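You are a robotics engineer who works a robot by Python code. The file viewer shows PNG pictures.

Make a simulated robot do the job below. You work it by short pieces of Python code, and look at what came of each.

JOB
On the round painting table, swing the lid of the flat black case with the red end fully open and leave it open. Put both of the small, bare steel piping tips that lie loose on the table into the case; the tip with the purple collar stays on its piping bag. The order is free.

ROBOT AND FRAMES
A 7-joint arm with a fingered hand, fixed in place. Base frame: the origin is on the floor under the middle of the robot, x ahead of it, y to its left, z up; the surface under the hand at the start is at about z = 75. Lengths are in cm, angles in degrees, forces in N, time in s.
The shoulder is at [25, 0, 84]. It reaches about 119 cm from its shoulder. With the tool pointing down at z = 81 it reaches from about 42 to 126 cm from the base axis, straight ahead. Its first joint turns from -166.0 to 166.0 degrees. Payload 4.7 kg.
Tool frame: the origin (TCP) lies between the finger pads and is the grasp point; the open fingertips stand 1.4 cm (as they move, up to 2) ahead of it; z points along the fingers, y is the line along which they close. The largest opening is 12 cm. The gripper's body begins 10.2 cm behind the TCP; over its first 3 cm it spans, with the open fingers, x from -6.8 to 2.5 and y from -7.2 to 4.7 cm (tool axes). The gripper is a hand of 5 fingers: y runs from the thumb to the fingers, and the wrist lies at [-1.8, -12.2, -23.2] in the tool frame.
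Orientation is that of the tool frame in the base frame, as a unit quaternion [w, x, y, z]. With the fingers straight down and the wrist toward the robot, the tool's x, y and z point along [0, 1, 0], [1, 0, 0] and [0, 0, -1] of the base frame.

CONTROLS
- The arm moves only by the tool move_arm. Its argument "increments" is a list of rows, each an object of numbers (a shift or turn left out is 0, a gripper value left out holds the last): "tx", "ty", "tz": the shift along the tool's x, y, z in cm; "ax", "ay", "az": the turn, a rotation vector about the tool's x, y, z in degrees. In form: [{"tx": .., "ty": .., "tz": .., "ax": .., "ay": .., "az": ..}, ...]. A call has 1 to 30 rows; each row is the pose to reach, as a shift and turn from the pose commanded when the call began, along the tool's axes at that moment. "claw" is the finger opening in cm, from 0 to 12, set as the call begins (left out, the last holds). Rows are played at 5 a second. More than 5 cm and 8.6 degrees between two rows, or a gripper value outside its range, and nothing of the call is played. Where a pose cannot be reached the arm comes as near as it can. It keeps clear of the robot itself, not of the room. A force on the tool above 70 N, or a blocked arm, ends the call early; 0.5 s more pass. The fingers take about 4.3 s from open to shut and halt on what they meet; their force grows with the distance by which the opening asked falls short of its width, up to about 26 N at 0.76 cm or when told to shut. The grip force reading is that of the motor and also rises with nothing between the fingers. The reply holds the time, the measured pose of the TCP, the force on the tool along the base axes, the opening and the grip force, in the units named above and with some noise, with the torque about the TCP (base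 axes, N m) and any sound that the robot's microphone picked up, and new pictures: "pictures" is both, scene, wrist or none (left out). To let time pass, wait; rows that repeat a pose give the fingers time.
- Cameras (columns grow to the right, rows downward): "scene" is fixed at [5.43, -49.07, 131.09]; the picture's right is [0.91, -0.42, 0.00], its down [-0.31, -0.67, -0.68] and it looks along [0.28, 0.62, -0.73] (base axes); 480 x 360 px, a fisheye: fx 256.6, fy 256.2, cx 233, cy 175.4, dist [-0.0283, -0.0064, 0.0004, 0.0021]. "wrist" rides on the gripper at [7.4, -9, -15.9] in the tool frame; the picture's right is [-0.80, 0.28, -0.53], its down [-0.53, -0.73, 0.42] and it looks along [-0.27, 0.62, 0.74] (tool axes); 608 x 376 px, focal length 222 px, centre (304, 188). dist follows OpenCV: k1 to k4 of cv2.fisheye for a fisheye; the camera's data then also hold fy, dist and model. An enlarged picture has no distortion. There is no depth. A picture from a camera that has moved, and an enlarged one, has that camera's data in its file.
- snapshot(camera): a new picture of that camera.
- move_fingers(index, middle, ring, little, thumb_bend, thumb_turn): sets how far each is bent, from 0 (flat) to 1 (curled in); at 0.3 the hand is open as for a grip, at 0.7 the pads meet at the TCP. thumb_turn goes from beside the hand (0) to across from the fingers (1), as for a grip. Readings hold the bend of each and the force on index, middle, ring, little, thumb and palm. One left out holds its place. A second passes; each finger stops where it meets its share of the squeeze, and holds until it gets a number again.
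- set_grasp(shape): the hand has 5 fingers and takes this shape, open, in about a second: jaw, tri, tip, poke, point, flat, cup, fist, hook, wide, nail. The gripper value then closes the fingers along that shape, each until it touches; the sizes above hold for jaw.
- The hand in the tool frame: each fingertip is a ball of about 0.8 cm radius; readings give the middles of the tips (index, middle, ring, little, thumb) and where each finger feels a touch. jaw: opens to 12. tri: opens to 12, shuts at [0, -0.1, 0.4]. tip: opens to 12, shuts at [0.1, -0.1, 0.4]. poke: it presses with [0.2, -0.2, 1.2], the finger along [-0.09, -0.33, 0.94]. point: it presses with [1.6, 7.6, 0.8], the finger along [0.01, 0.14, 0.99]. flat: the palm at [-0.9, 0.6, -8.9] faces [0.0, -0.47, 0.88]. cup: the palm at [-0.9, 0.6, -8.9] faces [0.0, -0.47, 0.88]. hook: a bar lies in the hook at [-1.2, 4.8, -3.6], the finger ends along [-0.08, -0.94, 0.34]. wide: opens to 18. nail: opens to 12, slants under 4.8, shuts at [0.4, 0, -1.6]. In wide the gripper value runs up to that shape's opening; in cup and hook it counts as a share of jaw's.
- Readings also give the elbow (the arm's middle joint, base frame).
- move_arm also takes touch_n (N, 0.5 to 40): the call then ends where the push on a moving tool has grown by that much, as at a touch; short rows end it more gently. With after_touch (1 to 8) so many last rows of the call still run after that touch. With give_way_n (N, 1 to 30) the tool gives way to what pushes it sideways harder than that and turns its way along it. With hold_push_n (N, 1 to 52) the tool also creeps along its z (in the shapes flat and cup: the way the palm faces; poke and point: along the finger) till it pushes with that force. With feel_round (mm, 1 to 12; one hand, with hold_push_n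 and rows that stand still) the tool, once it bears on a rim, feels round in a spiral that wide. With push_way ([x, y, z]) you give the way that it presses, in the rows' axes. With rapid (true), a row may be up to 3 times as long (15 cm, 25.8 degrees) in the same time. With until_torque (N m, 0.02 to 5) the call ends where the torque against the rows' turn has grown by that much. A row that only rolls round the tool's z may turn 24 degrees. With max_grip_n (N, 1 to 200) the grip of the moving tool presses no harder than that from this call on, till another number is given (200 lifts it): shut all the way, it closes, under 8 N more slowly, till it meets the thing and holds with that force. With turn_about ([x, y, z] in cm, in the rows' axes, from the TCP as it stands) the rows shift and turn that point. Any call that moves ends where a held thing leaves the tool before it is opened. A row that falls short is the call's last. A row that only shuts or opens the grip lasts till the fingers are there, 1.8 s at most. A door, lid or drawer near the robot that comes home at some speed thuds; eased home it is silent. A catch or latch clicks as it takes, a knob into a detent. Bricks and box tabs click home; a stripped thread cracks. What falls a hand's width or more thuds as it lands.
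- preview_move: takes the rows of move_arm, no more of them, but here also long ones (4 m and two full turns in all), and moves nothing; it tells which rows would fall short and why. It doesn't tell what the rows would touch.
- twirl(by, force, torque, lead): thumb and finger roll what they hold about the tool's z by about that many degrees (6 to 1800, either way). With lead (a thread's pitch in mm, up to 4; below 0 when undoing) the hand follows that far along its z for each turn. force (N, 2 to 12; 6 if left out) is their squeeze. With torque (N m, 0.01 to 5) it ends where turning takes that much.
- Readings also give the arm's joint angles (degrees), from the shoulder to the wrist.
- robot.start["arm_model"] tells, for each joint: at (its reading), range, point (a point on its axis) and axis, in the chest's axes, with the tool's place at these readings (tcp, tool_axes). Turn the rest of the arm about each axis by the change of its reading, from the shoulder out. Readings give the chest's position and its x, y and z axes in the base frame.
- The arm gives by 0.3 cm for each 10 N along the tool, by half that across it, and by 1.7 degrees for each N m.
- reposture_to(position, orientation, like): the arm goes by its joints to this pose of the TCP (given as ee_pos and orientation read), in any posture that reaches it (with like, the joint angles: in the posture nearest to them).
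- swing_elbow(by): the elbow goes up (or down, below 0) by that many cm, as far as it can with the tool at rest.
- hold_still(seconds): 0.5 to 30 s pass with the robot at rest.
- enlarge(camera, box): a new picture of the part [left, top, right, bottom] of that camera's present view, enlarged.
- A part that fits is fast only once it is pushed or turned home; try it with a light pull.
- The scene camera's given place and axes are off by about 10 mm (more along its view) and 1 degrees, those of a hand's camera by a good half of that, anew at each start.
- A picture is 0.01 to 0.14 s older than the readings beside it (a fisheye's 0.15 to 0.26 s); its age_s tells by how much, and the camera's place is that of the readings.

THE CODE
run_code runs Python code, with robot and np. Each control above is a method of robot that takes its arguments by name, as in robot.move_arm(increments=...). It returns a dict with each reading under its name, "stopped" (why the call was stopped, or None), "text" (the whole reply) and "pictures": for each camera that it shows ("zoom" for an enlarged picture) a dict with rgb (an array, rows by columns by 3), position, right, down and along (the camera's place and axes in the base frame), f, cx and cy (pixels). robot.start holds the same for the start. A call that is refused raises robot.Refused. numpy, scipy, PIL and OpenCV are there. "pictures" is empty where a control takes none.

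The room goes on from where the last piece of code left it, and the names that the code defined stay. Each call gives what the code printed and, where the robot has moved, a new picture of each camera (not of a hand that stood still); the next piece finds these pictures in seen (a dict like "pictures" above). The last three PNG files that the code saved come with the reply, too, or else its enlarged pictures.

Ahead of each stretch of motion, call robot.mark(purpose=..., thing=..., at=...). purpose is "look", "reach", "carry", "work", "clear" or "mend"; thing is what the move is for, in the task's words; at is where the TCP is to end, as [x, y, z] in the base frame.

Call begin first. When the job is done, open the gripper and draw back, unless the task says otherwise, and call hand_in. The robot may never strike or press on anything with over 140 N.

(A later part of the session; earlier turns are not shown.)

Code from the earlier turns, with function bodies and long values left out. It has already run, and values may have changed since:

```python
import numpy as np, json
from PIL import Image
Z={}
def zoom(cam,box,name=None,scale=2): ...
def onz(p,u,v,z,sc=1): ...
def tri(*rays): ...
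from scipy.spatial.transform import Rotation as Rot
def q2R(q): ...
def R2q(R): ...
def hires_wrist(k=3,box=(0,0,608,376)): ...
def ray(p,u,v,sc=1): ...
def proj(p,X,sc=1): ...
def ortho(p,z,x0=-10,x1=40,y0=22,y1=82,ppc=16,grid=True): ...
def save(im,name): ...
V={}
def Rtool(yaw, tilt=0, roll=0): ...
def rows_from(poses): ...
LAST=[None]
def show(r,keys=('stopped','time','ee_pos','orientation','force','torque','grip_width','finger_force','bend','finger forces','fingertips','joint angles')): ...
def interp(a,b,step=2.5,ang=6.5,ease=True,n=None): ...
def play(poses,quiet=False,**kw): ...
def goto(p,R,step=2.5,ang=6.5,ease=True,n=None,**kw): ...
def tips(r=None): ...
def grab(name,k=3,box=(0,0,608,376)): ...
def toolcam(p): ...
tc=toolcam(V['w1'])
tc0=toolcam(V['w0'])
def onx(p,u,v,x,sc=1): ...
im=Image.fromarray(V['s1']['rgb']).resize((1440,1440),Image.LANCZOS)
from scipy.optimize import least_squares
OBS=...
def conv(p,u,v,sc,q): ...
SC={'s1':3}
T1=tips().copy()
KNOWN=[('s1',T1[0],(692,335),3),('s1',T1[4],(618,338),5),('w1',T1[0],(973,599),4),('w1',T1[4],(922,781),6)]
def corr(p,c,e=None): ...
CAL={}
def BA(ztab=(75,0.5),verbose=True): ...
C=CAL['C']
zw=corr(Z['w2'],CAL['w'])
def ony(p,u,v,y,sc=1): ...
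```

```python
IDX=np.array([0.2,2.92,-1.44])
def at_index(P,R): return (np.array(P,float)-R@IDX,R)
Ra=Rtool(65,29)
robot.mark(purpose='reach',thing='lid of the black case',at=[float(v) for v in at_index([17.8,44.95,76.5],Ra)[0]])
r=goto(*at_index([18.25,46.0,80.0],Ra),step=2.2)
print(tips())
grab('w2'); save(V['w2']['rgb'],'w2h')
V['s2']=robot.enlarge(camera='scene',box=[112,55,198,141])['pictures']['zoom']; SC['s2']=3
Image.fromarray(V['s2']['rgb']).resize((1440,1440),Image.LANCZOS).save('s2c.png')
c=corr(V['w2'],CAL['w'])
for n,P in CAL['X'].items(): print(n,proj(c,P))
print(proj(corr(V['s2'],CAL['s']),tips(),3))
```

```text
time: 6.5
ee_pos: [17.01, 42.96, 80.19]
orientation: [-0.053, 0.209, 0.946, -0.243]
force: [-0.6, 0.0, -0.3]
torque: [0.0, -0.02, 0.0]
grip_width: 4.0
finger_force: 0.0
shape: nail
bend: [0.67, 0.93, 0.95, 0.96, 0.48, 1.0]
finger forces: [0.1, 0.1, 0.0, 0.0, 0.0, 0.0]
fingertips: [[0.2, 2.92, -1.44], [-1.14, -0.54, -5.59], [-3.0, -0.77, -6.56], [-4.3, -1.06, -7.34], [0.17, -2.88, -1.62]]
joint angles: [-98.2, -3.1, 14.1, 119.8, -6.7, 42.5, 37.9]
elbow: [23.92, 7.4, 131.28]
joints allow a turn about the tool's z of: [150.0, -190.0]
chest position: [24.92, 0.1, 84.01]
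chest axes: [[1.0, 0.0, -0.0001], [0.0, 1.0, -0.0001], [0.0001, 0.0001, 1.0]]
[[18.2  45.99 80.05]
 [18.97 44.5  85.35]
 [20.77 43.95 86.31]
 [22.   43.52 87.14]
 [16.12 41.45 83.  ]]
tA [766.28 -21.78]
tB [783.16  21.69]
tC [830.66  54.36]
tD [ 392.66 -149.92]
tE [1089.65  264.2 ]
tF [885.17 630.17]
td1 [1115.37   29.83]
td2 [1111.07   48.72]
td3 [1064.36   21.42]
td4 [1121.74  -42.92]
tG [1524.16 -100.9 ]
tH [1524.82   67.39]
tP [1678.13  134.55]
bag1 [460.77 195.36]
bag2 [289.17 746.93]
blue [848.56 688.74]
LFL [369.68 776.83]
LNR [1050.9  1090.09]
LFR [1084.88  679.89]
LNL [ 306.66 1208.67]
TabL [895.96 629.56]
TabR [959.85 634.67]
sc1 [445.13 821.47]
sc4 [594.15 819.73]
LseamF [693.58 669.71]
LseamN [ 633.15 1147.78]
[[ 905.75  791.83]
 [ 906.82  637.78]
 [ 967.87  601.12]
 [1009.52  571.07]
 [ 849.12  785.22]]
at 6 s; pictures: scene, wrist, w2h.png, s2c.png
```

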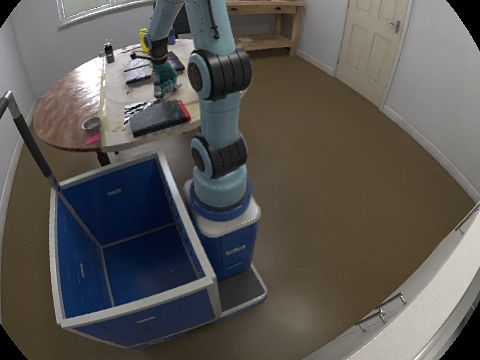

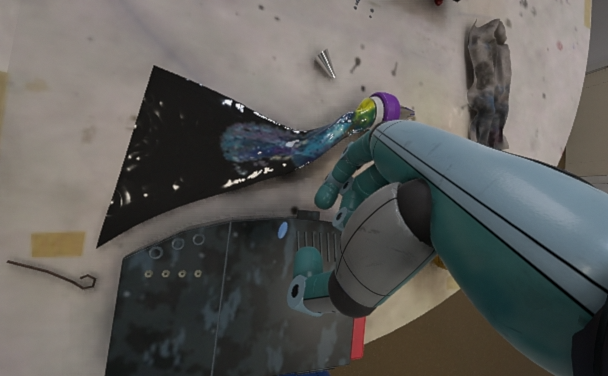

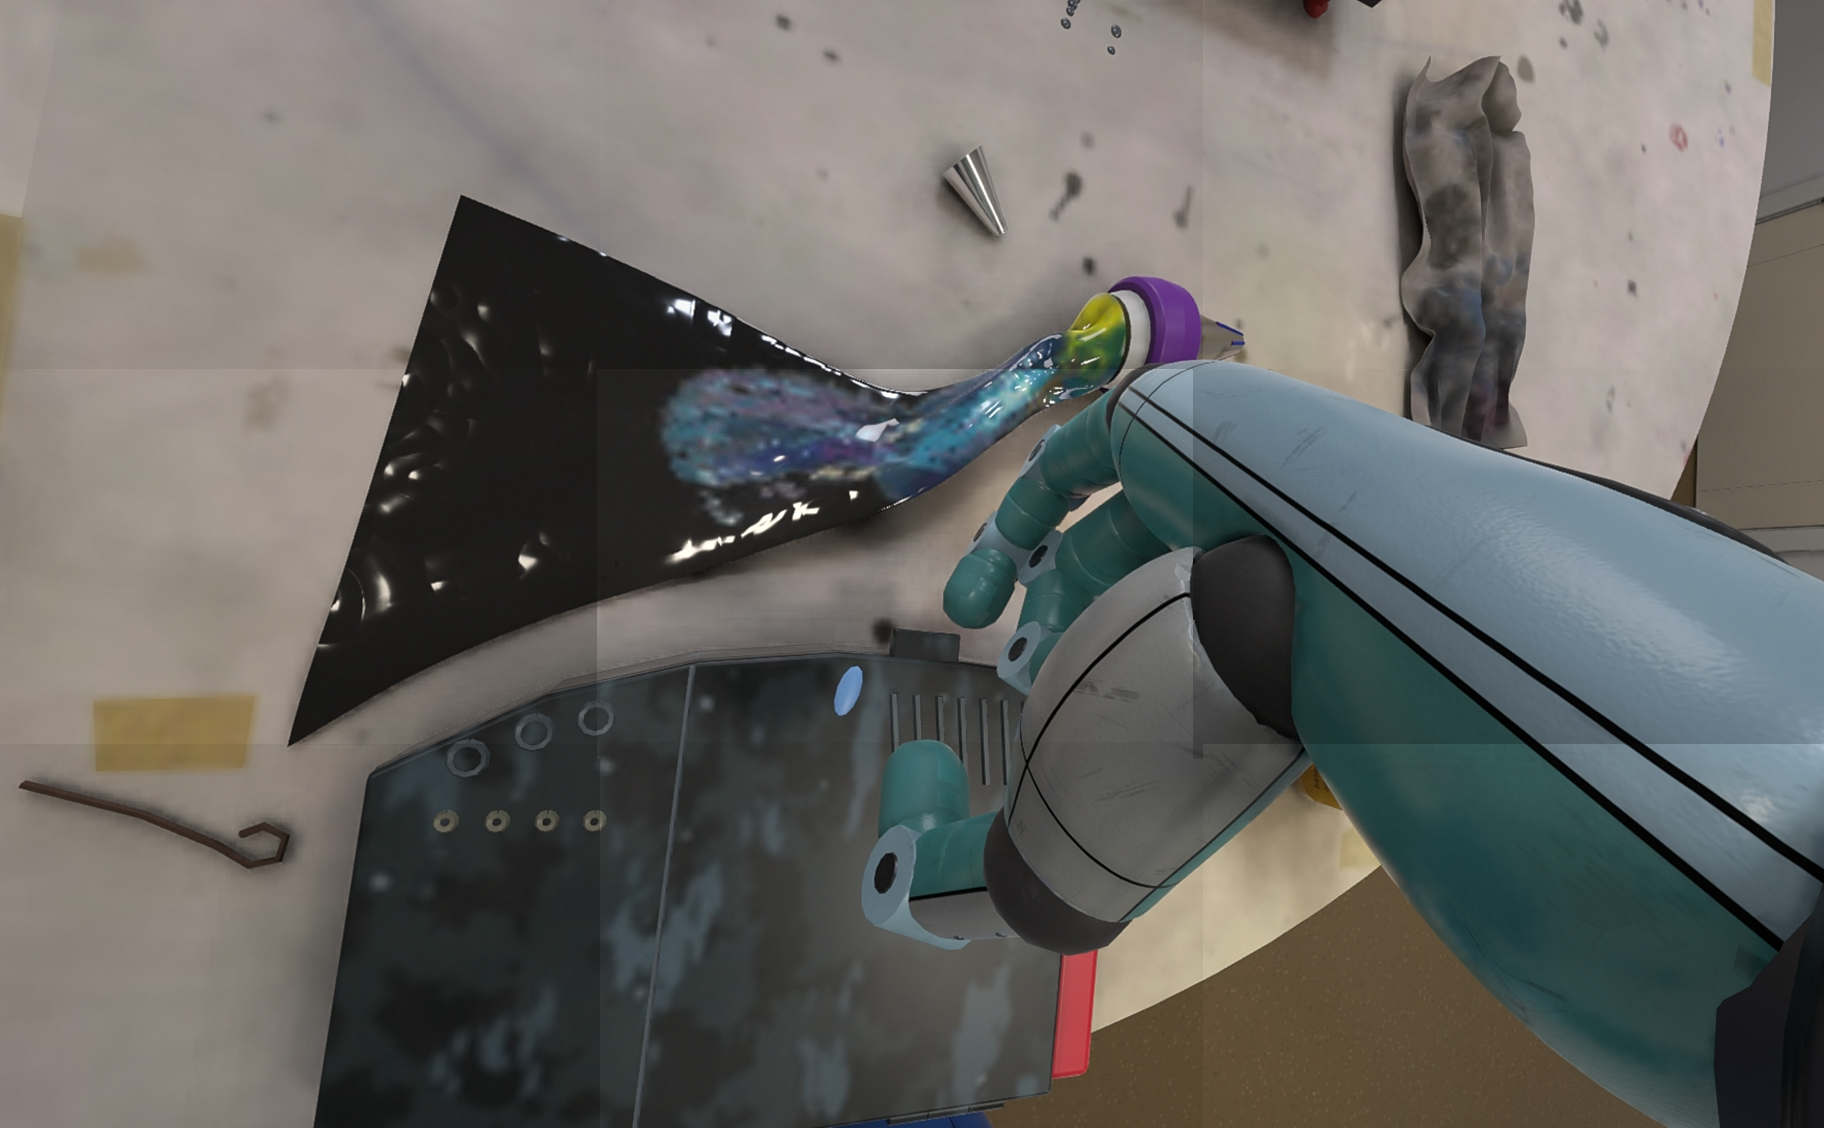

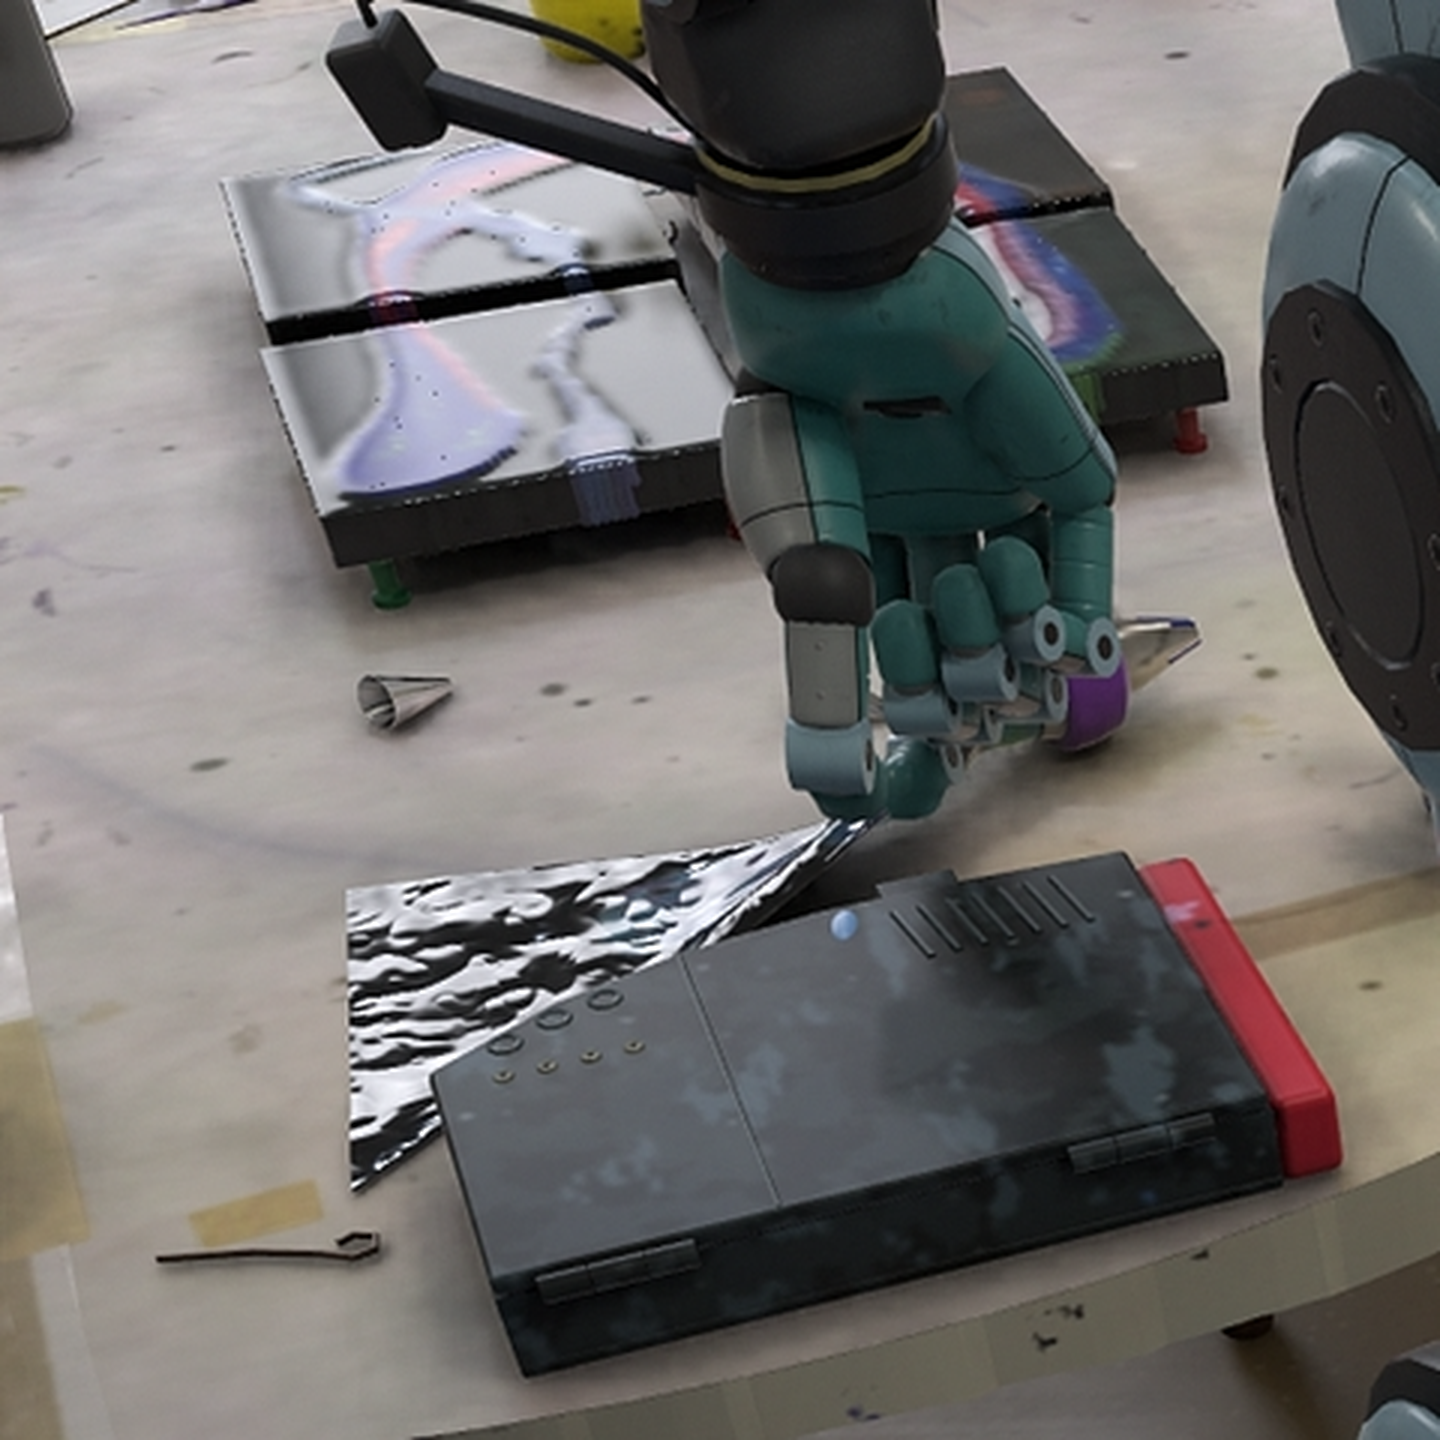

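```python
for n,uv in dict(tB=(783,22),tC=(830,55),tE=(1089,265),tF=(883,631),td1=(1116,31),td2=(1111,50),td3=(1065,23),tH=(1525,68),tP=(1678,136),bag1=(461,195),bag2=(287,747),blue=(848,690),LFL=(369,778),LNR=(1050,1091),TabL=(895,630),TabR=(959,635),sc1=(445,821),sc4=(594,820),LseamF=(693,668)).items(): OBS[n]['w2']=uv
T2=tips().copy(); KNOWN.append(('s2',T2[0],(911,787),3))
BA()
ty=(CAL['X']['TabL'][1]+CAL['X']['TabR'][1])/2; tz=CAL['zl']
print(ty,tz)
assert abs(ty-44.84)<0.15 and abs(tz-78)<0.2
path=[[18.25,46.0,79.5],[18.25,46.0,79.0],[18.25,46.0,78.5],[18.25,46.0,78.0],[18.25,46.0,77.5],[18.2,45.93,77.0],[18.1,45.7,76.6],[17.95,45.35,76.5],[17.85,45.05,76.5],[17.8,ty+0.04,76.5]]
r=play([at_index(P,Ra) for P in path],touch_n=2.5)
print(tips())
p=zoom('wrist',[265,150,375,260],'wz')
```

```text
rms 0.5293945065554058 max 3.8452752581531513 w [-0.24  0.2  -0.32  0.28 -0.15  0.56] [0.05 0.09 0.09 0.14 0.11 0.28] s [ 0.28  0.35 -0.01  0.21  0.68 -0.07] zt,zl [74.79 77.96] [0.11 0.08]
tA [10.21 67.48 74.78] [0.12 0.11 0.11]
tB [10.96 66.12 74.79] [0.11 0.1  0.11]
tC [12.77 65.55 74.79] [0.11 0.1  0.11]
tD [-1.01 66.93 74.78] [0.12 0.14 0.11]
tE [24.44 60.65 74.79] [0.11 0.08 0.11]
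tF [17.14 44.62 74.79] [0.06 0.07 0.11]
td1 [24.72 71.21 74.79] [0.15 0.1  0.11]
td2 [24.59 70.3  74.78] [0.15 0.1  0.11]
td3 [22.25 70.61 74.79] [0.15 0.1  0.11]
td4 [24.72 74.58 74.79] [0.17 0.11 0.11]
tG [50.76 89.45 74.79] [0.35 0.18 0.12]
tH [51.46 79.5  74.8 ] [0.29 0.17 0.12]
tP [66.57 80.58 74.78] [0.37 0.22 0.12]
bag1 [ 2.07 56.82 74.87] [0.08 0.12 0.1 ]
bag2 [-0.   39.9  74.96] [0.08 0.12 0.09]
blue [15.18 42.84 78.07] [0.06 0.07 0.08]
LFL [ 3.01 39.9  77.93] [0.08 0.1  0.08]
LNR [23.83 29.59 77.93] [0.1  0.1  0.08]
LFR [23.79 43.62 77.95] [0.07 0.09 0.08]
LNL [ 3.08 29.58 78.02] [0.11 0.13 0.09]
TabL [16.57 44.81 77.94] [0.05 0.07 0.08]
TabR [18.82 44.84 77.92] [0.06 0.07 0.08]
sc1 [ 4.85 38.86 78.11] [0.08 0.1  0.08]
sc4 [ 8.38 38.87 78.09] [0.07 0.09 0.08]
LseamF [10.5  43.16 77.96] [0.06 0.08 0.08]
LseamN [10.44 29.84 78.  ] [0.11 0.1  0.08]
44.82376349182883 77.96440761393976
time: 8.9
ee_pos: [16.55, 41.96, 76.71]
orientation: [-0.054, 0.21, 0.946, -0.241]
force: [1.2, 0.8, 1.5]
torque: [0.02, 0.0, -0.02]
grip_width: 4.0
finger_force: 0.1
shape: nail
bend: [0.67, 0.93, 0.95, 0.96, 0.48, 1.0]
finger forces: [0.0, 1.9, 0.0, 0.1, 0.0, 0.0]
fingertips: [[0.2, 2.92, -1.44], [-1.14, -0.54, -5.59], [-3.0, -0.77, -6.56], [-4.3, -1.06, -7.34], [0.17, -2.88, -1.62]]
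touch: [-, [-0.66, 2.23, -2.9], -, -, -]
joint angles: [-99.0, -2.7, 16.6, 121.9, -7.7, 37.4, 39.9]
elbow: [23.53, 8.98, 131.2]
joints allow a turn about the tool's z of: [150.0, -190.0]
chest position: [24.92, 0.1, 84.01]
chest axes: [[1.0, 0.0, -0.0001], [0.0, 1.0, -0.0001], [0.0001, 0.0001, 1.0]]
[[17.75 44.99 76.58]
 [18.52 43.47 81.88]
 [20.32 42.92 82.84]
 [21.54 42.48 83.66]
 [15.66 40.44 79.51]]
wz {'position': array([ 9.69, 44.83, 94.89]), 'right': array([0.94, 0.11, 0.33]), 'down': array([ 0.12, -0.99, -0.02]), 'along': array([ 0.32,  0.06, -0.94]), 'f': 759.9, 'cx': 249.3, 'cy': 129.9, 'age_s': 0.141} (376, 608, 3)
at 9 s; pictures: scene, wrist, wz.png
```

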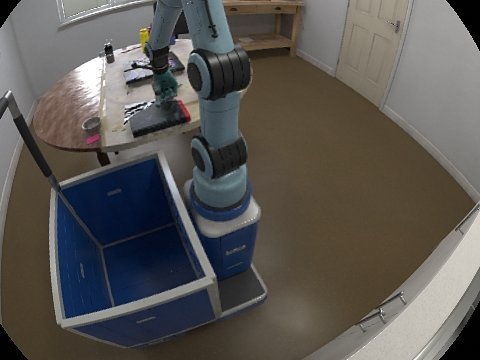

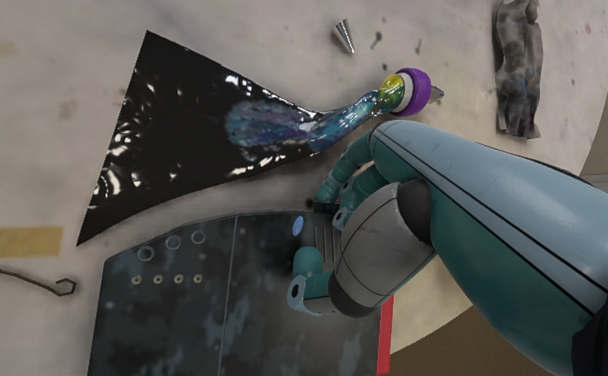

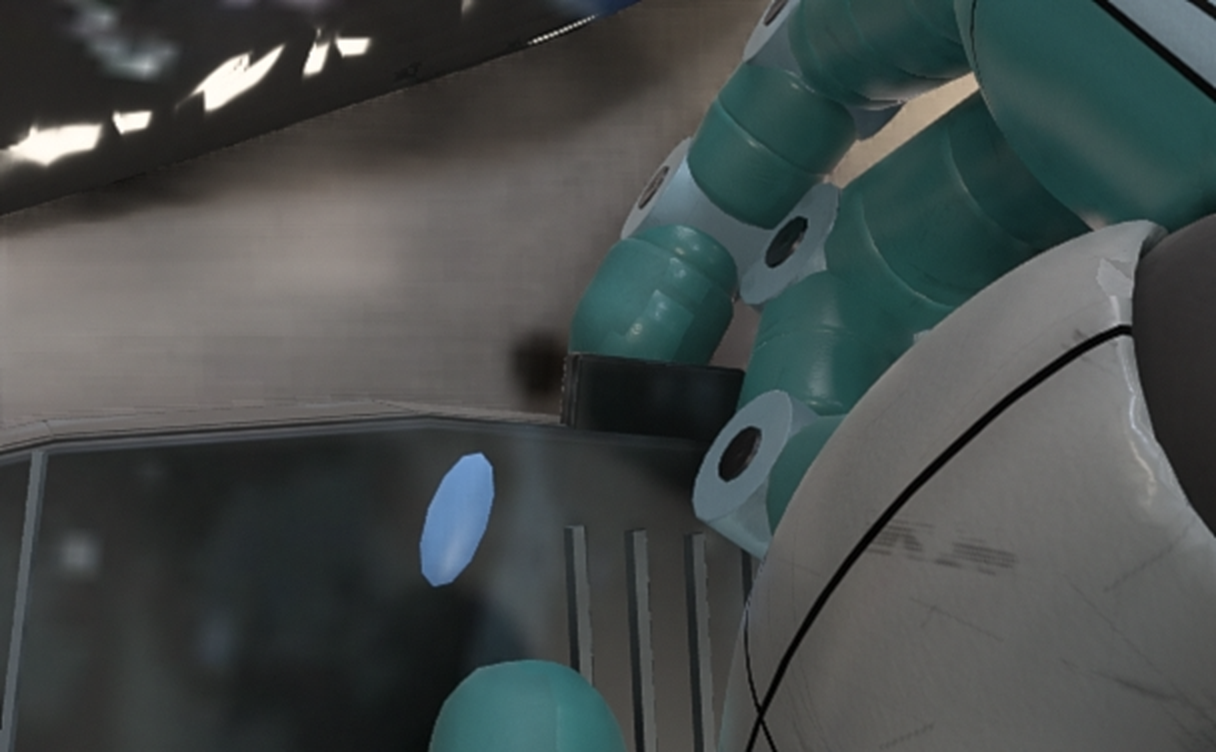

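```python
print(np.array(r['ee_pos'])+q2R(r['orientation'])@np.array([-0.66,2.23,-2.9]))
HY,HZ=29.3,77.62
def lidpt(th,a,b,x=17.8):
    t=np.radians(th); return np.array([x,HY+a*np.cos(t)-b*np.sin(t),HZ+a*np.sin(t)+b*np.cos(t)])
robot.mark(purpose='work',thing='lid of the black case',at=[17.8,23,91])
ths=[0,1.2,2.6,4.2,6,8,10,12,14,16,18,20]
poses=[at_index(lidpt(t,np.interp(t,[0,4,20],[15.5,15.35,15.2]),-0.75),Rtool(65+t*0.35,29-t*0.15)) for t in ths]
r=play(poses,touch_n=12)
print(tips())
p=zoom('wrist',[245,130,395,280],'wz'); p=zoom('scene',[120,70,200,145],'sz')
```

```text
[18.57 44.71 78.19]
time: 11.9
ee_pos: [17.05, 40.66, 82.23]
orientation: [-0.034, 0.155, 0.962, -0.221]
force: [-0.4, 1.2, 0.9]
torque: [0.02, -0.01, 0.0]
grip_width: 3.96
finger_force: 0.0
shape: nail
bend: [0.67, 0.93, 0.95, 0.96, 0.48, 1.0]
finger forces: [1.2, 0.1, 0.0, 0.1, 0.1, 0.1]
fingertips: [[0.19, 2.84, -1.4], [-1.14, -0.54, -5.59], [-3.0, -0.77, -6.56], [-4.3, -1.06, -7.34], [0.17, -2.88, -1.62]]
touch: [[-0.15, 2.26, -0.9], -, -, -, -]
joint angles: [-99.5, -8.0, 13.7, 122.7, -7.8, 42.0, 33.1]
elbow: [24.46, 3.47, 131.94]
joints allow a turn about the tool's z of: [150.0, -190.0]
chest position: [24.92, 0.1, 84.01]
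chest axes: [[1.0, 0.0, -0.0001], [0.0, 1.0, -0.0001], [0.0001, 0.0001, 1.0]]
[[17.86 43.73 82.25]
 [18.73 42.16 87.5 ]
 [20.56 41.78 88.48]
 [21.82 41.45 89.31]
 [16.29 38.93 84.94]]
wz {'position': array([  9.67,  41.94, 100.36]), 'right': array([0.91, 0.2 , 0.35]), 'down': array([ 0.24, -0.97, -0.06]), 'along': array([ 0.33,  0.14, -0.93]), 'f': 557.2, 'cx': 263.9, 'cy': 145.4, 'age_s': 0.123} (376, 608, 3)
sz {'position': array([  5.43, -49.07, 131.09]), 'right': array([ 0.91, -0.42,  0.  ]), 'down': array([-0.31, -0.67, -0.68]), 'along': array([ 0.28,  0.62, -0.73]), 'f': 1263.3, 'cx': 644.2, 'cy': 616.9, 'age_s': 0.253} (480, 480, 3)
at 12 s; pictures: scene, wrist, wz.png, sz.png
```

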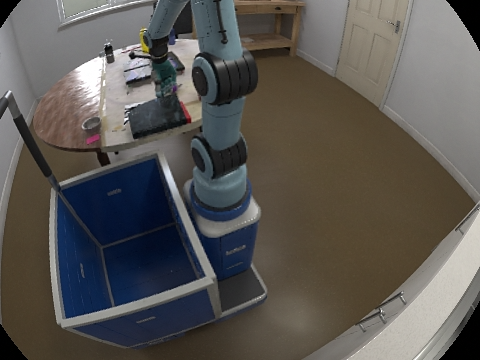

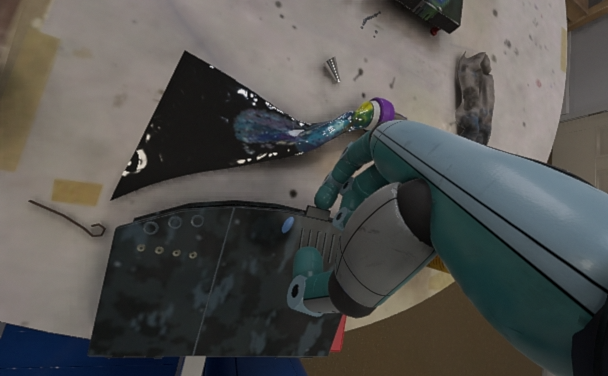

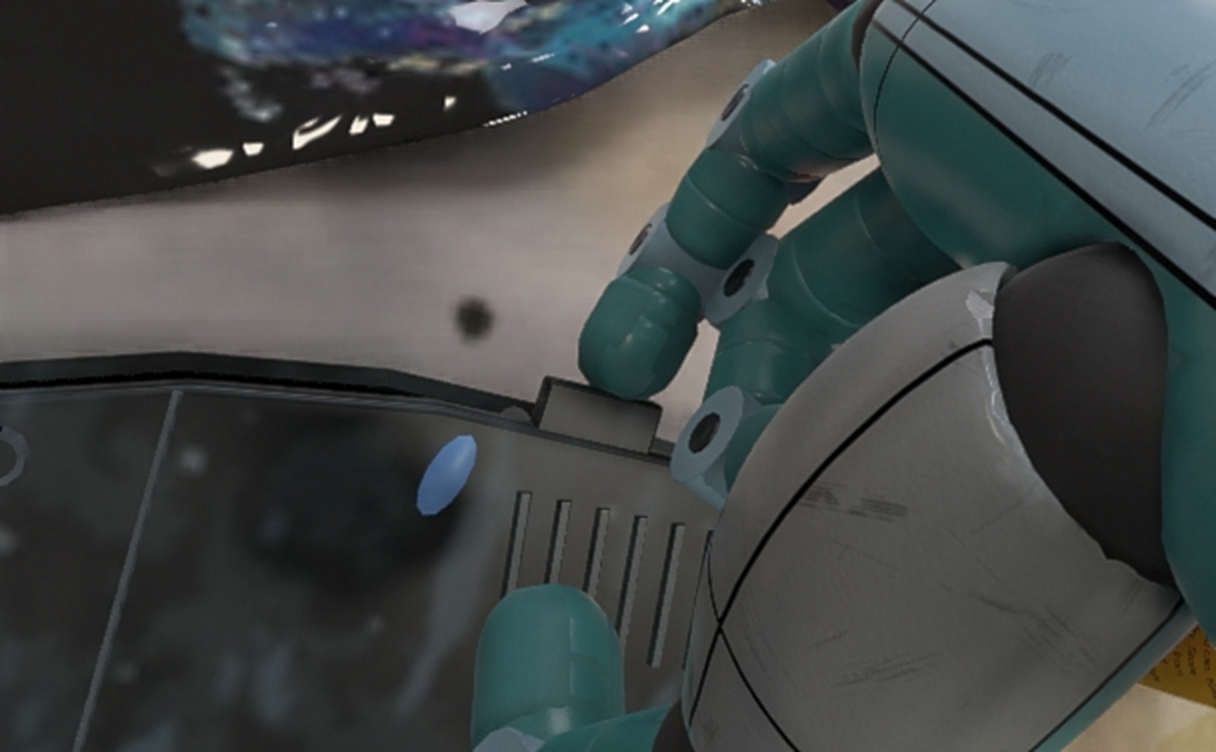

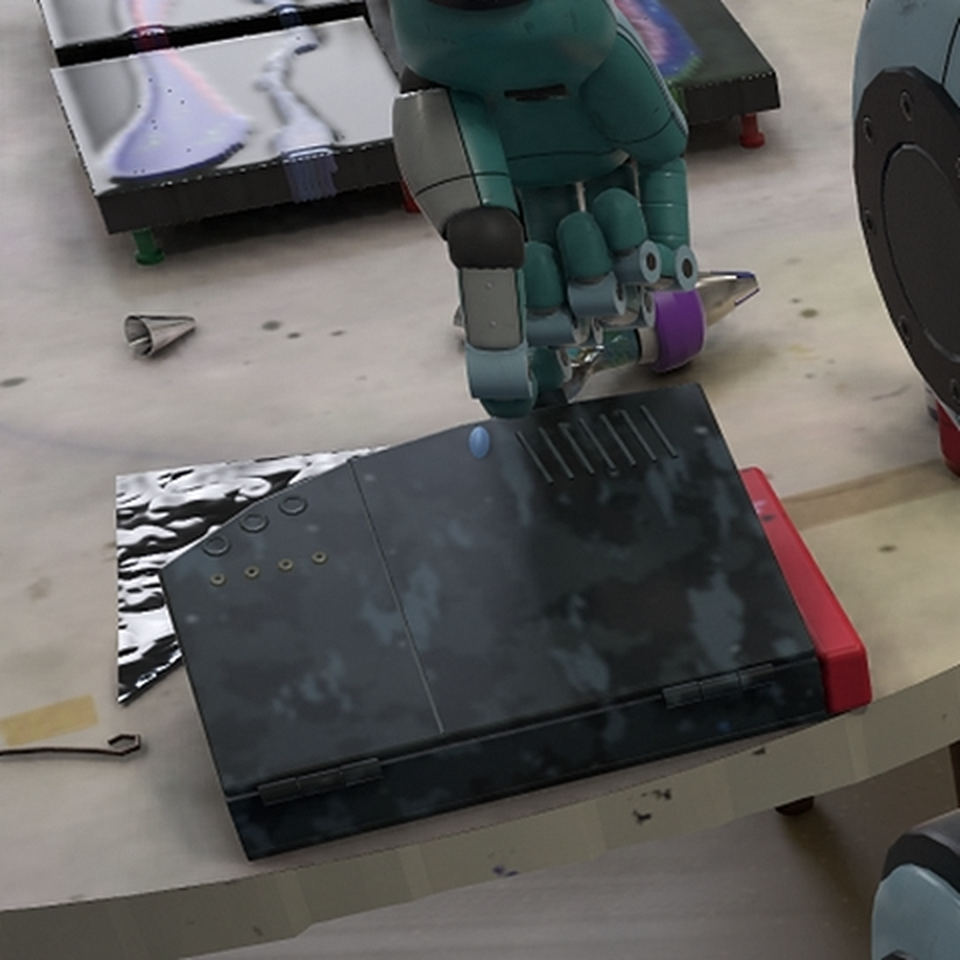

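```python
grab('w3'); save(V['w3']['rgb'],'w3h')
V['s3']=robot.enlarge(camera='scene',box=[112,60,198,146])['pictures']['zoom']; SC['s3']=3
Image.fromarray(V['s3']['rgb']).resize((1440,1440),Image.LANCZOS).save('s3c.png')
print(np.array(r['ee_pos'])+q2R(r['orientation'])@np.array([-0.15,2.26,-0.9]))
rr=robot.snapshot(camera='wrist'); print({k:v for k,v in rr.items() if k!='pictures'})
```

```text
[17.95 42.92 82.06]
{'stopped': None, 'text': 'taken', 'taken': ''}
at 12 s; pictures: w3h.png, s3c.png
```

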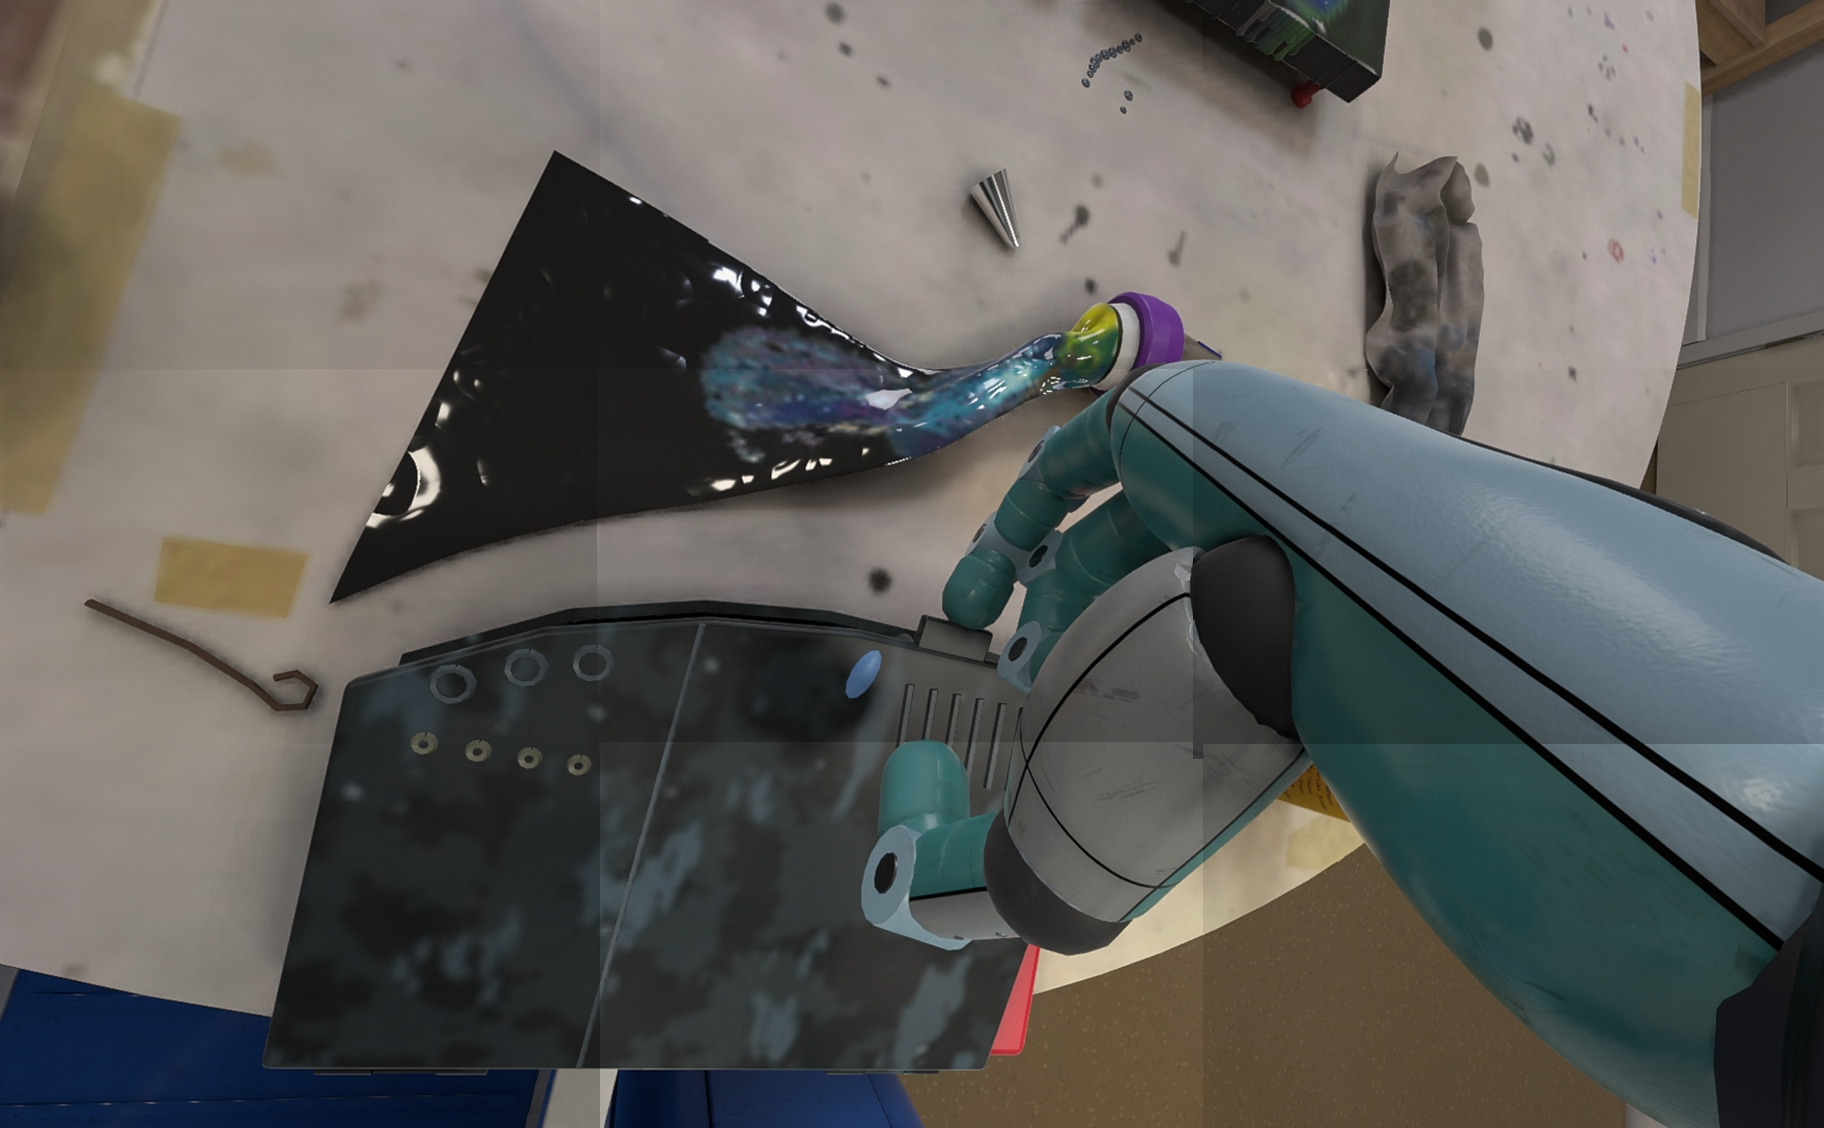

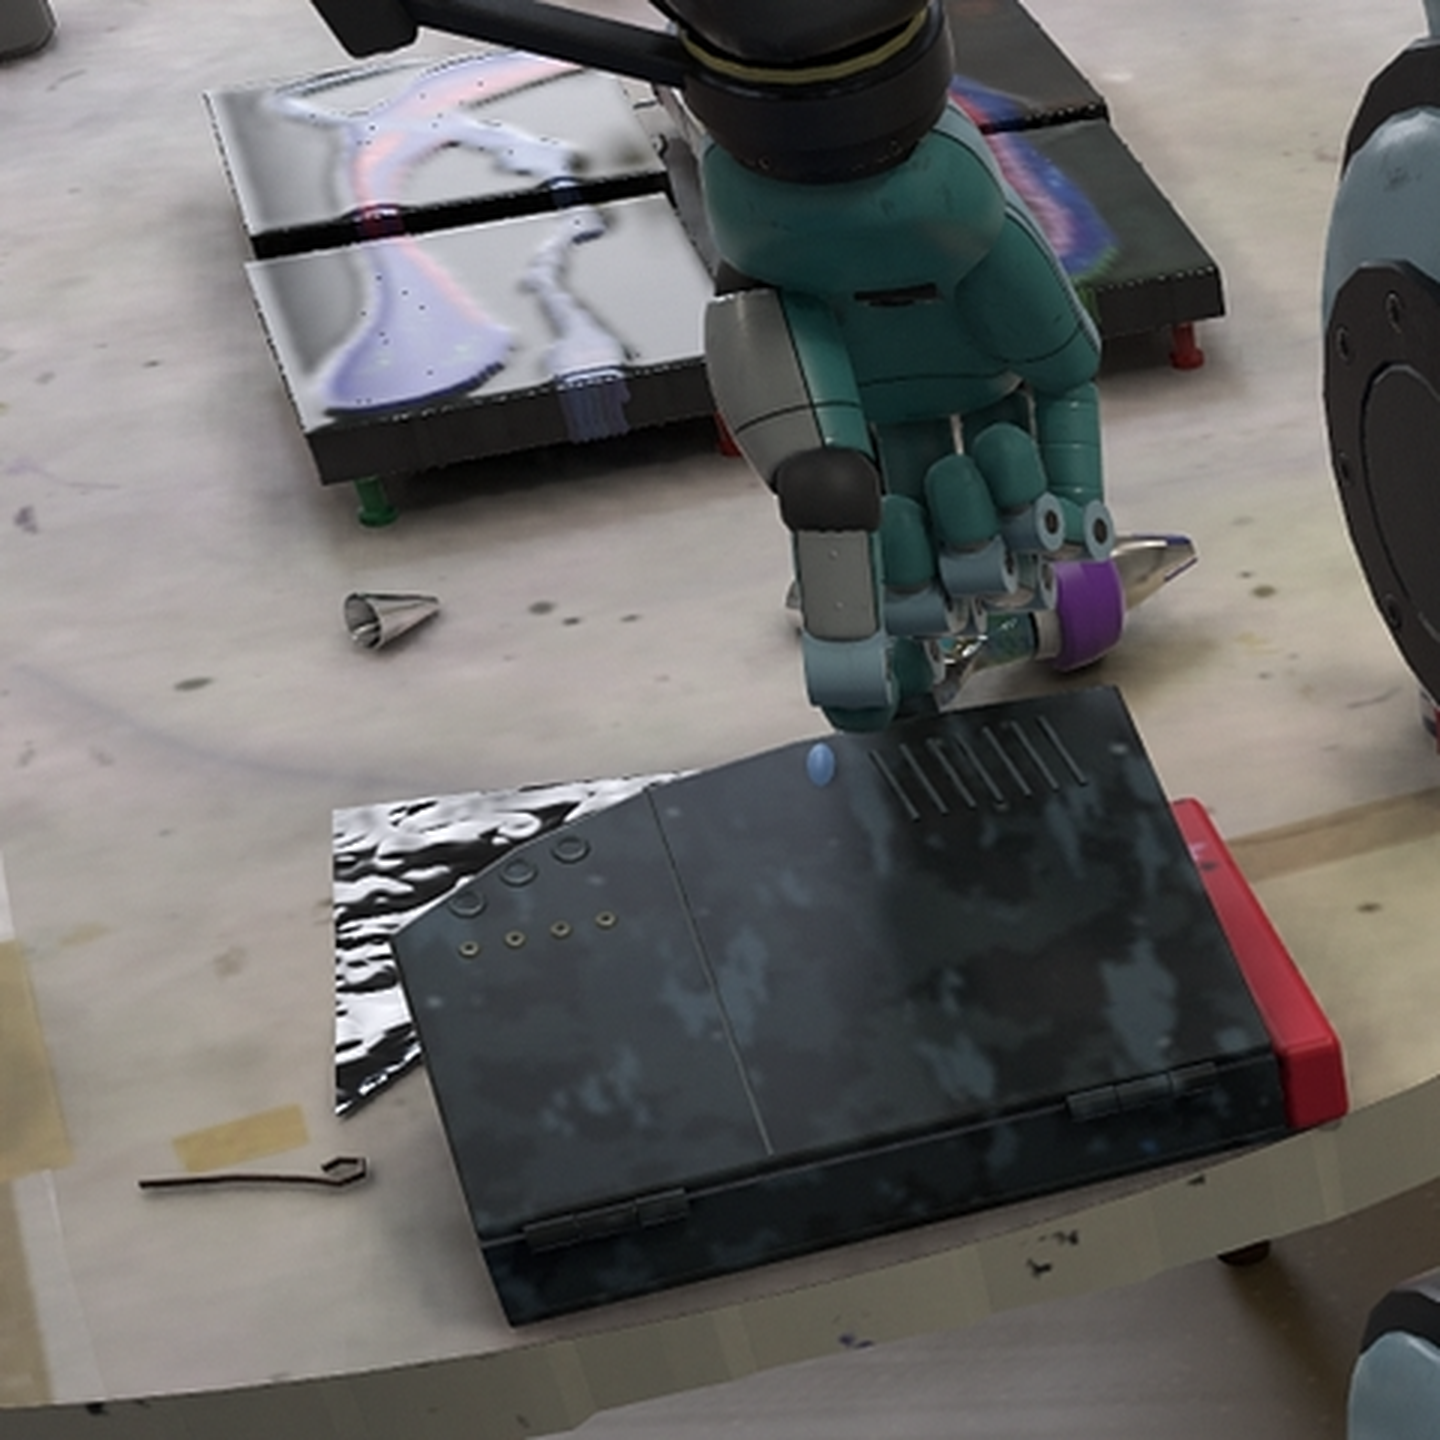

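```python
for n,uv in dict(tA=(836,12),tB=(845,49),tC=(883,81),tE=(1090,285),tF=(879,579),td1=(1128,95),td2=(1123,110),td3=(1085,83),td4=(1138,37),tG=(1485,38),tH=(1482,174),tP=(1615,250),bag1=(555,150),bag2=(329,603)).items(): OBS[n]['w3']=uv
BA(verbose=False)
X0={k:v.copy() for k,v in CAL['X'].items()}
C=CAL['C']; ZT=CAL['zt']
X0['bNL']=onz(C['s1'],527,1376,ZT,3); X0['bNR']=onz(C['s1'],1282,1183,ZT,3)
X0['bHR']=tri(ray(C['s1'],1213,1123,3),ray(C['w1'],934,1060))[0]; X0['bHL']=tri(ray(C['s1'],1072,1160,3),ray(C['w1'],853,1074))[0]
print(X0['bHR'],X0['bHL'])
H0=np.array([17.7,29.3,77.6])
def casepos(P,par,lid=True):
    dx,dy,yaw,th=par[:4]; Q=np.array(P,float)-H0
    if lid: Q=Rot.from_euler('x',th,degrees=True).apply(Q)
    return H0+[dx,dy,0]+Rot.from_euler('z',yaw,degrees=True).apply(Q)
def cam(v):
    return CAL['C'][v] if v in CAL['C'] else corr(V[v],CAL[v[0]])
def fitcase(obs,p0=(0,0,0,15)):
    def res(p):
        return np.concatenate([proj(cam(v),casepos(X0[n],p,n[0]!='b' or n=='blue'),SC.get(v,1))-uv for v,d in obs.items() for n,uv in d.items()])
    o=least_squares(res,p0,loss='soft_l1',f_scale=2); print('case',o.x,'res',np.round(o.fun,1)); return o.x
PAR=fitcase({'w3':dict(blue=(863,673),LFL=(346,688),LNR=(983,1067),LNL=(263,1066),TabL=(925,617),TabR=(992,632),sc1=(424,743),sc4=(578,765),LseamF=(701,625),LseamN=(581,1063)),
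 's3':dict(blue=(820,763),LFL=(391,936),LFR=(1114,686),sc1=(469,947),sc4=(605,918),LseamF=(650,787),LseamN=(771,1154),bNL=(512,1327),bNR=(1287,1131))})
print(casepos(X0['TabL'],PAR),casepos(X0['TabR'],PAR))
def inlid(P,par):
    Q=Rot.from_euler('z',-par[2],degrees=True).apply(np.array(P)-H0-[par[0],par[1],0]); return Rot.from_euler('x',-par[3],degrees=True).apply(Q)
print(inlid(tips(),PAR))
save(ortho(cam('s3'),ZT,-5,35,20,45,30),'o3')
```

```text
rms 0.5214769728208916 max 3.823461051367417 w [-0.26  0.21 -0.28  0.26 -0.14  0.56] [0.05 0.09 0.09 0.13 0.1  0.26] s [ 0.21  0.3   0.14  0.21  0.67 -0.04] zt,zl [74.82 77.98] [0.1  0.08]
[22.14 29.34 77.67] [18.1  29.29 77.6 ]
case [-0.2  -1.21 -0.79 15.39] res [-1.3 -0.2  0.6 -1.1 -0.6 -1.   1.3  1.5 -1.4  1.1 -1.8  1.4 -1.2 -0.4
 -0.7 -1.5  0.5  1.4 -1.9 -3.4  1.3 -1.6 -0.5  1.6  2.2 -2.4  0.4 -1.2
  0.8 -1.2 -1.9  4.1  0.8 -1.2  1.7 -0.4 -0.3  2.9]
[16.55 42.97 82.06] [18.8  42.96 82.05]
[[ 0.15 16.31  0.33]
 [ 1.04 16.21  5.81]
 [ 2.87 16.13  6.84]
 [ 4.14 16.05  7.73]
 [-1.36 12.38  4.21]]
at 12 s; pictures: o3.png
```

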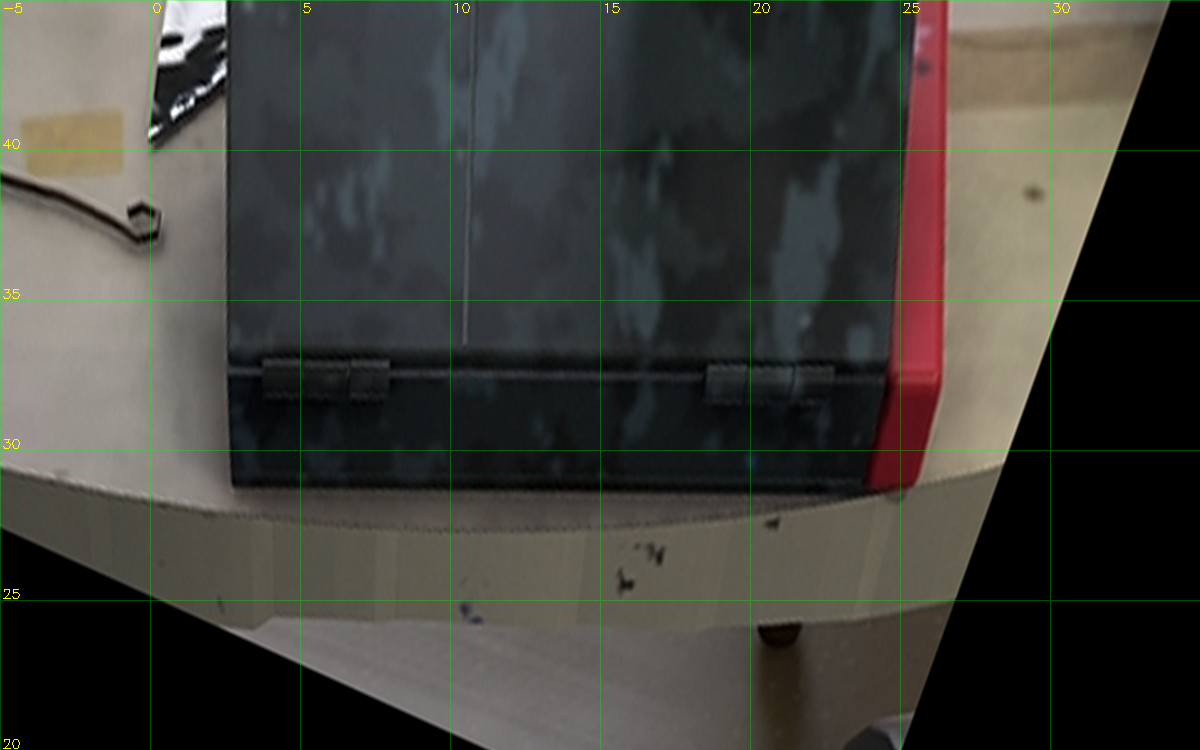

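```python
r=robot.hold_still(seconds=1.0); show(r); LAST[0]=r
print(np.array(r['ee_pos'])+q2R(r['orientation'])@np.array([-0.15,2.26,-0.9]))
p=zoom('wrist',[295,175,355,235],'wz'); p=zoom('scene',[128,105,168,140],'sz')
```

```text
time: 12.9
ee_pos: [17.06, 40.66, 82.22]
orientation: [-0.036, 0.155, 0.962, -0.222]
force: [0.1, 0.9, -0.4]
mean force: [0.07, 0.55, -0.08]
torque: [-0.03, 0.02, 0.01]
grip_width: 3.98
finger_force: 0.1
shape: nail
bend: [0.68, 0.93, 0.95, 0.96, 0.48, 1.0]
finger forces: [1.0, 0.0, 0.1, 0.1, 0.1, 0.0]
fingertips: [[0.25, 2.87, -1.58], [-1.14, -0.54, -5.59], [-3.0, -0.77, -6.56], [-4.3, -1.06, -7.34], [0.17, -2.88, -1.62]]
touch: [[-0.18, 2.39, -0.91], -, -, -, -]
joint angles: [-99.4, -7.9, 13.7, 122.7, -7.7, 42.0, 33.0]
elbow: [24.85, 3.21, 132.08]
chest position: [24.92, 0.1, 84.01]
chest axes: [[1.0, 0.0, -0.0001], [0.0, 1.0, -0.0001], [0.0001, 0.0001, 1.0]]
[17.96 42.92 82.04]
wz {'position': array([  9.68,  41.96, 100.35]), 'right': array([0.91, 0.21, 0.35]), 'down': array([ 0.24, -0.97, -0.06]), 'along': array([ 0.33,  0.14, -0.93]), 'f': 1393.1, 'cx': 172.4, 'cy': 81.5, 'age_s': 0.121} (376, 608, 3)
sz {'position': array([  5.43, -49.07, 131.09]), 'right': array([ 0.91, -0.42,  0.  ]), 'down': array([-0.31, -0.67, -0.68]), 'along': array([ 0.28,  0.62, -0.73]), 'f': 1790.6, 'cx': 876.4, 'cy': 637.8, 'age_s': 0.251} (480, 480, 3)
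at 13 s; pictures: scene, wrist, wz.png, sz.png
```

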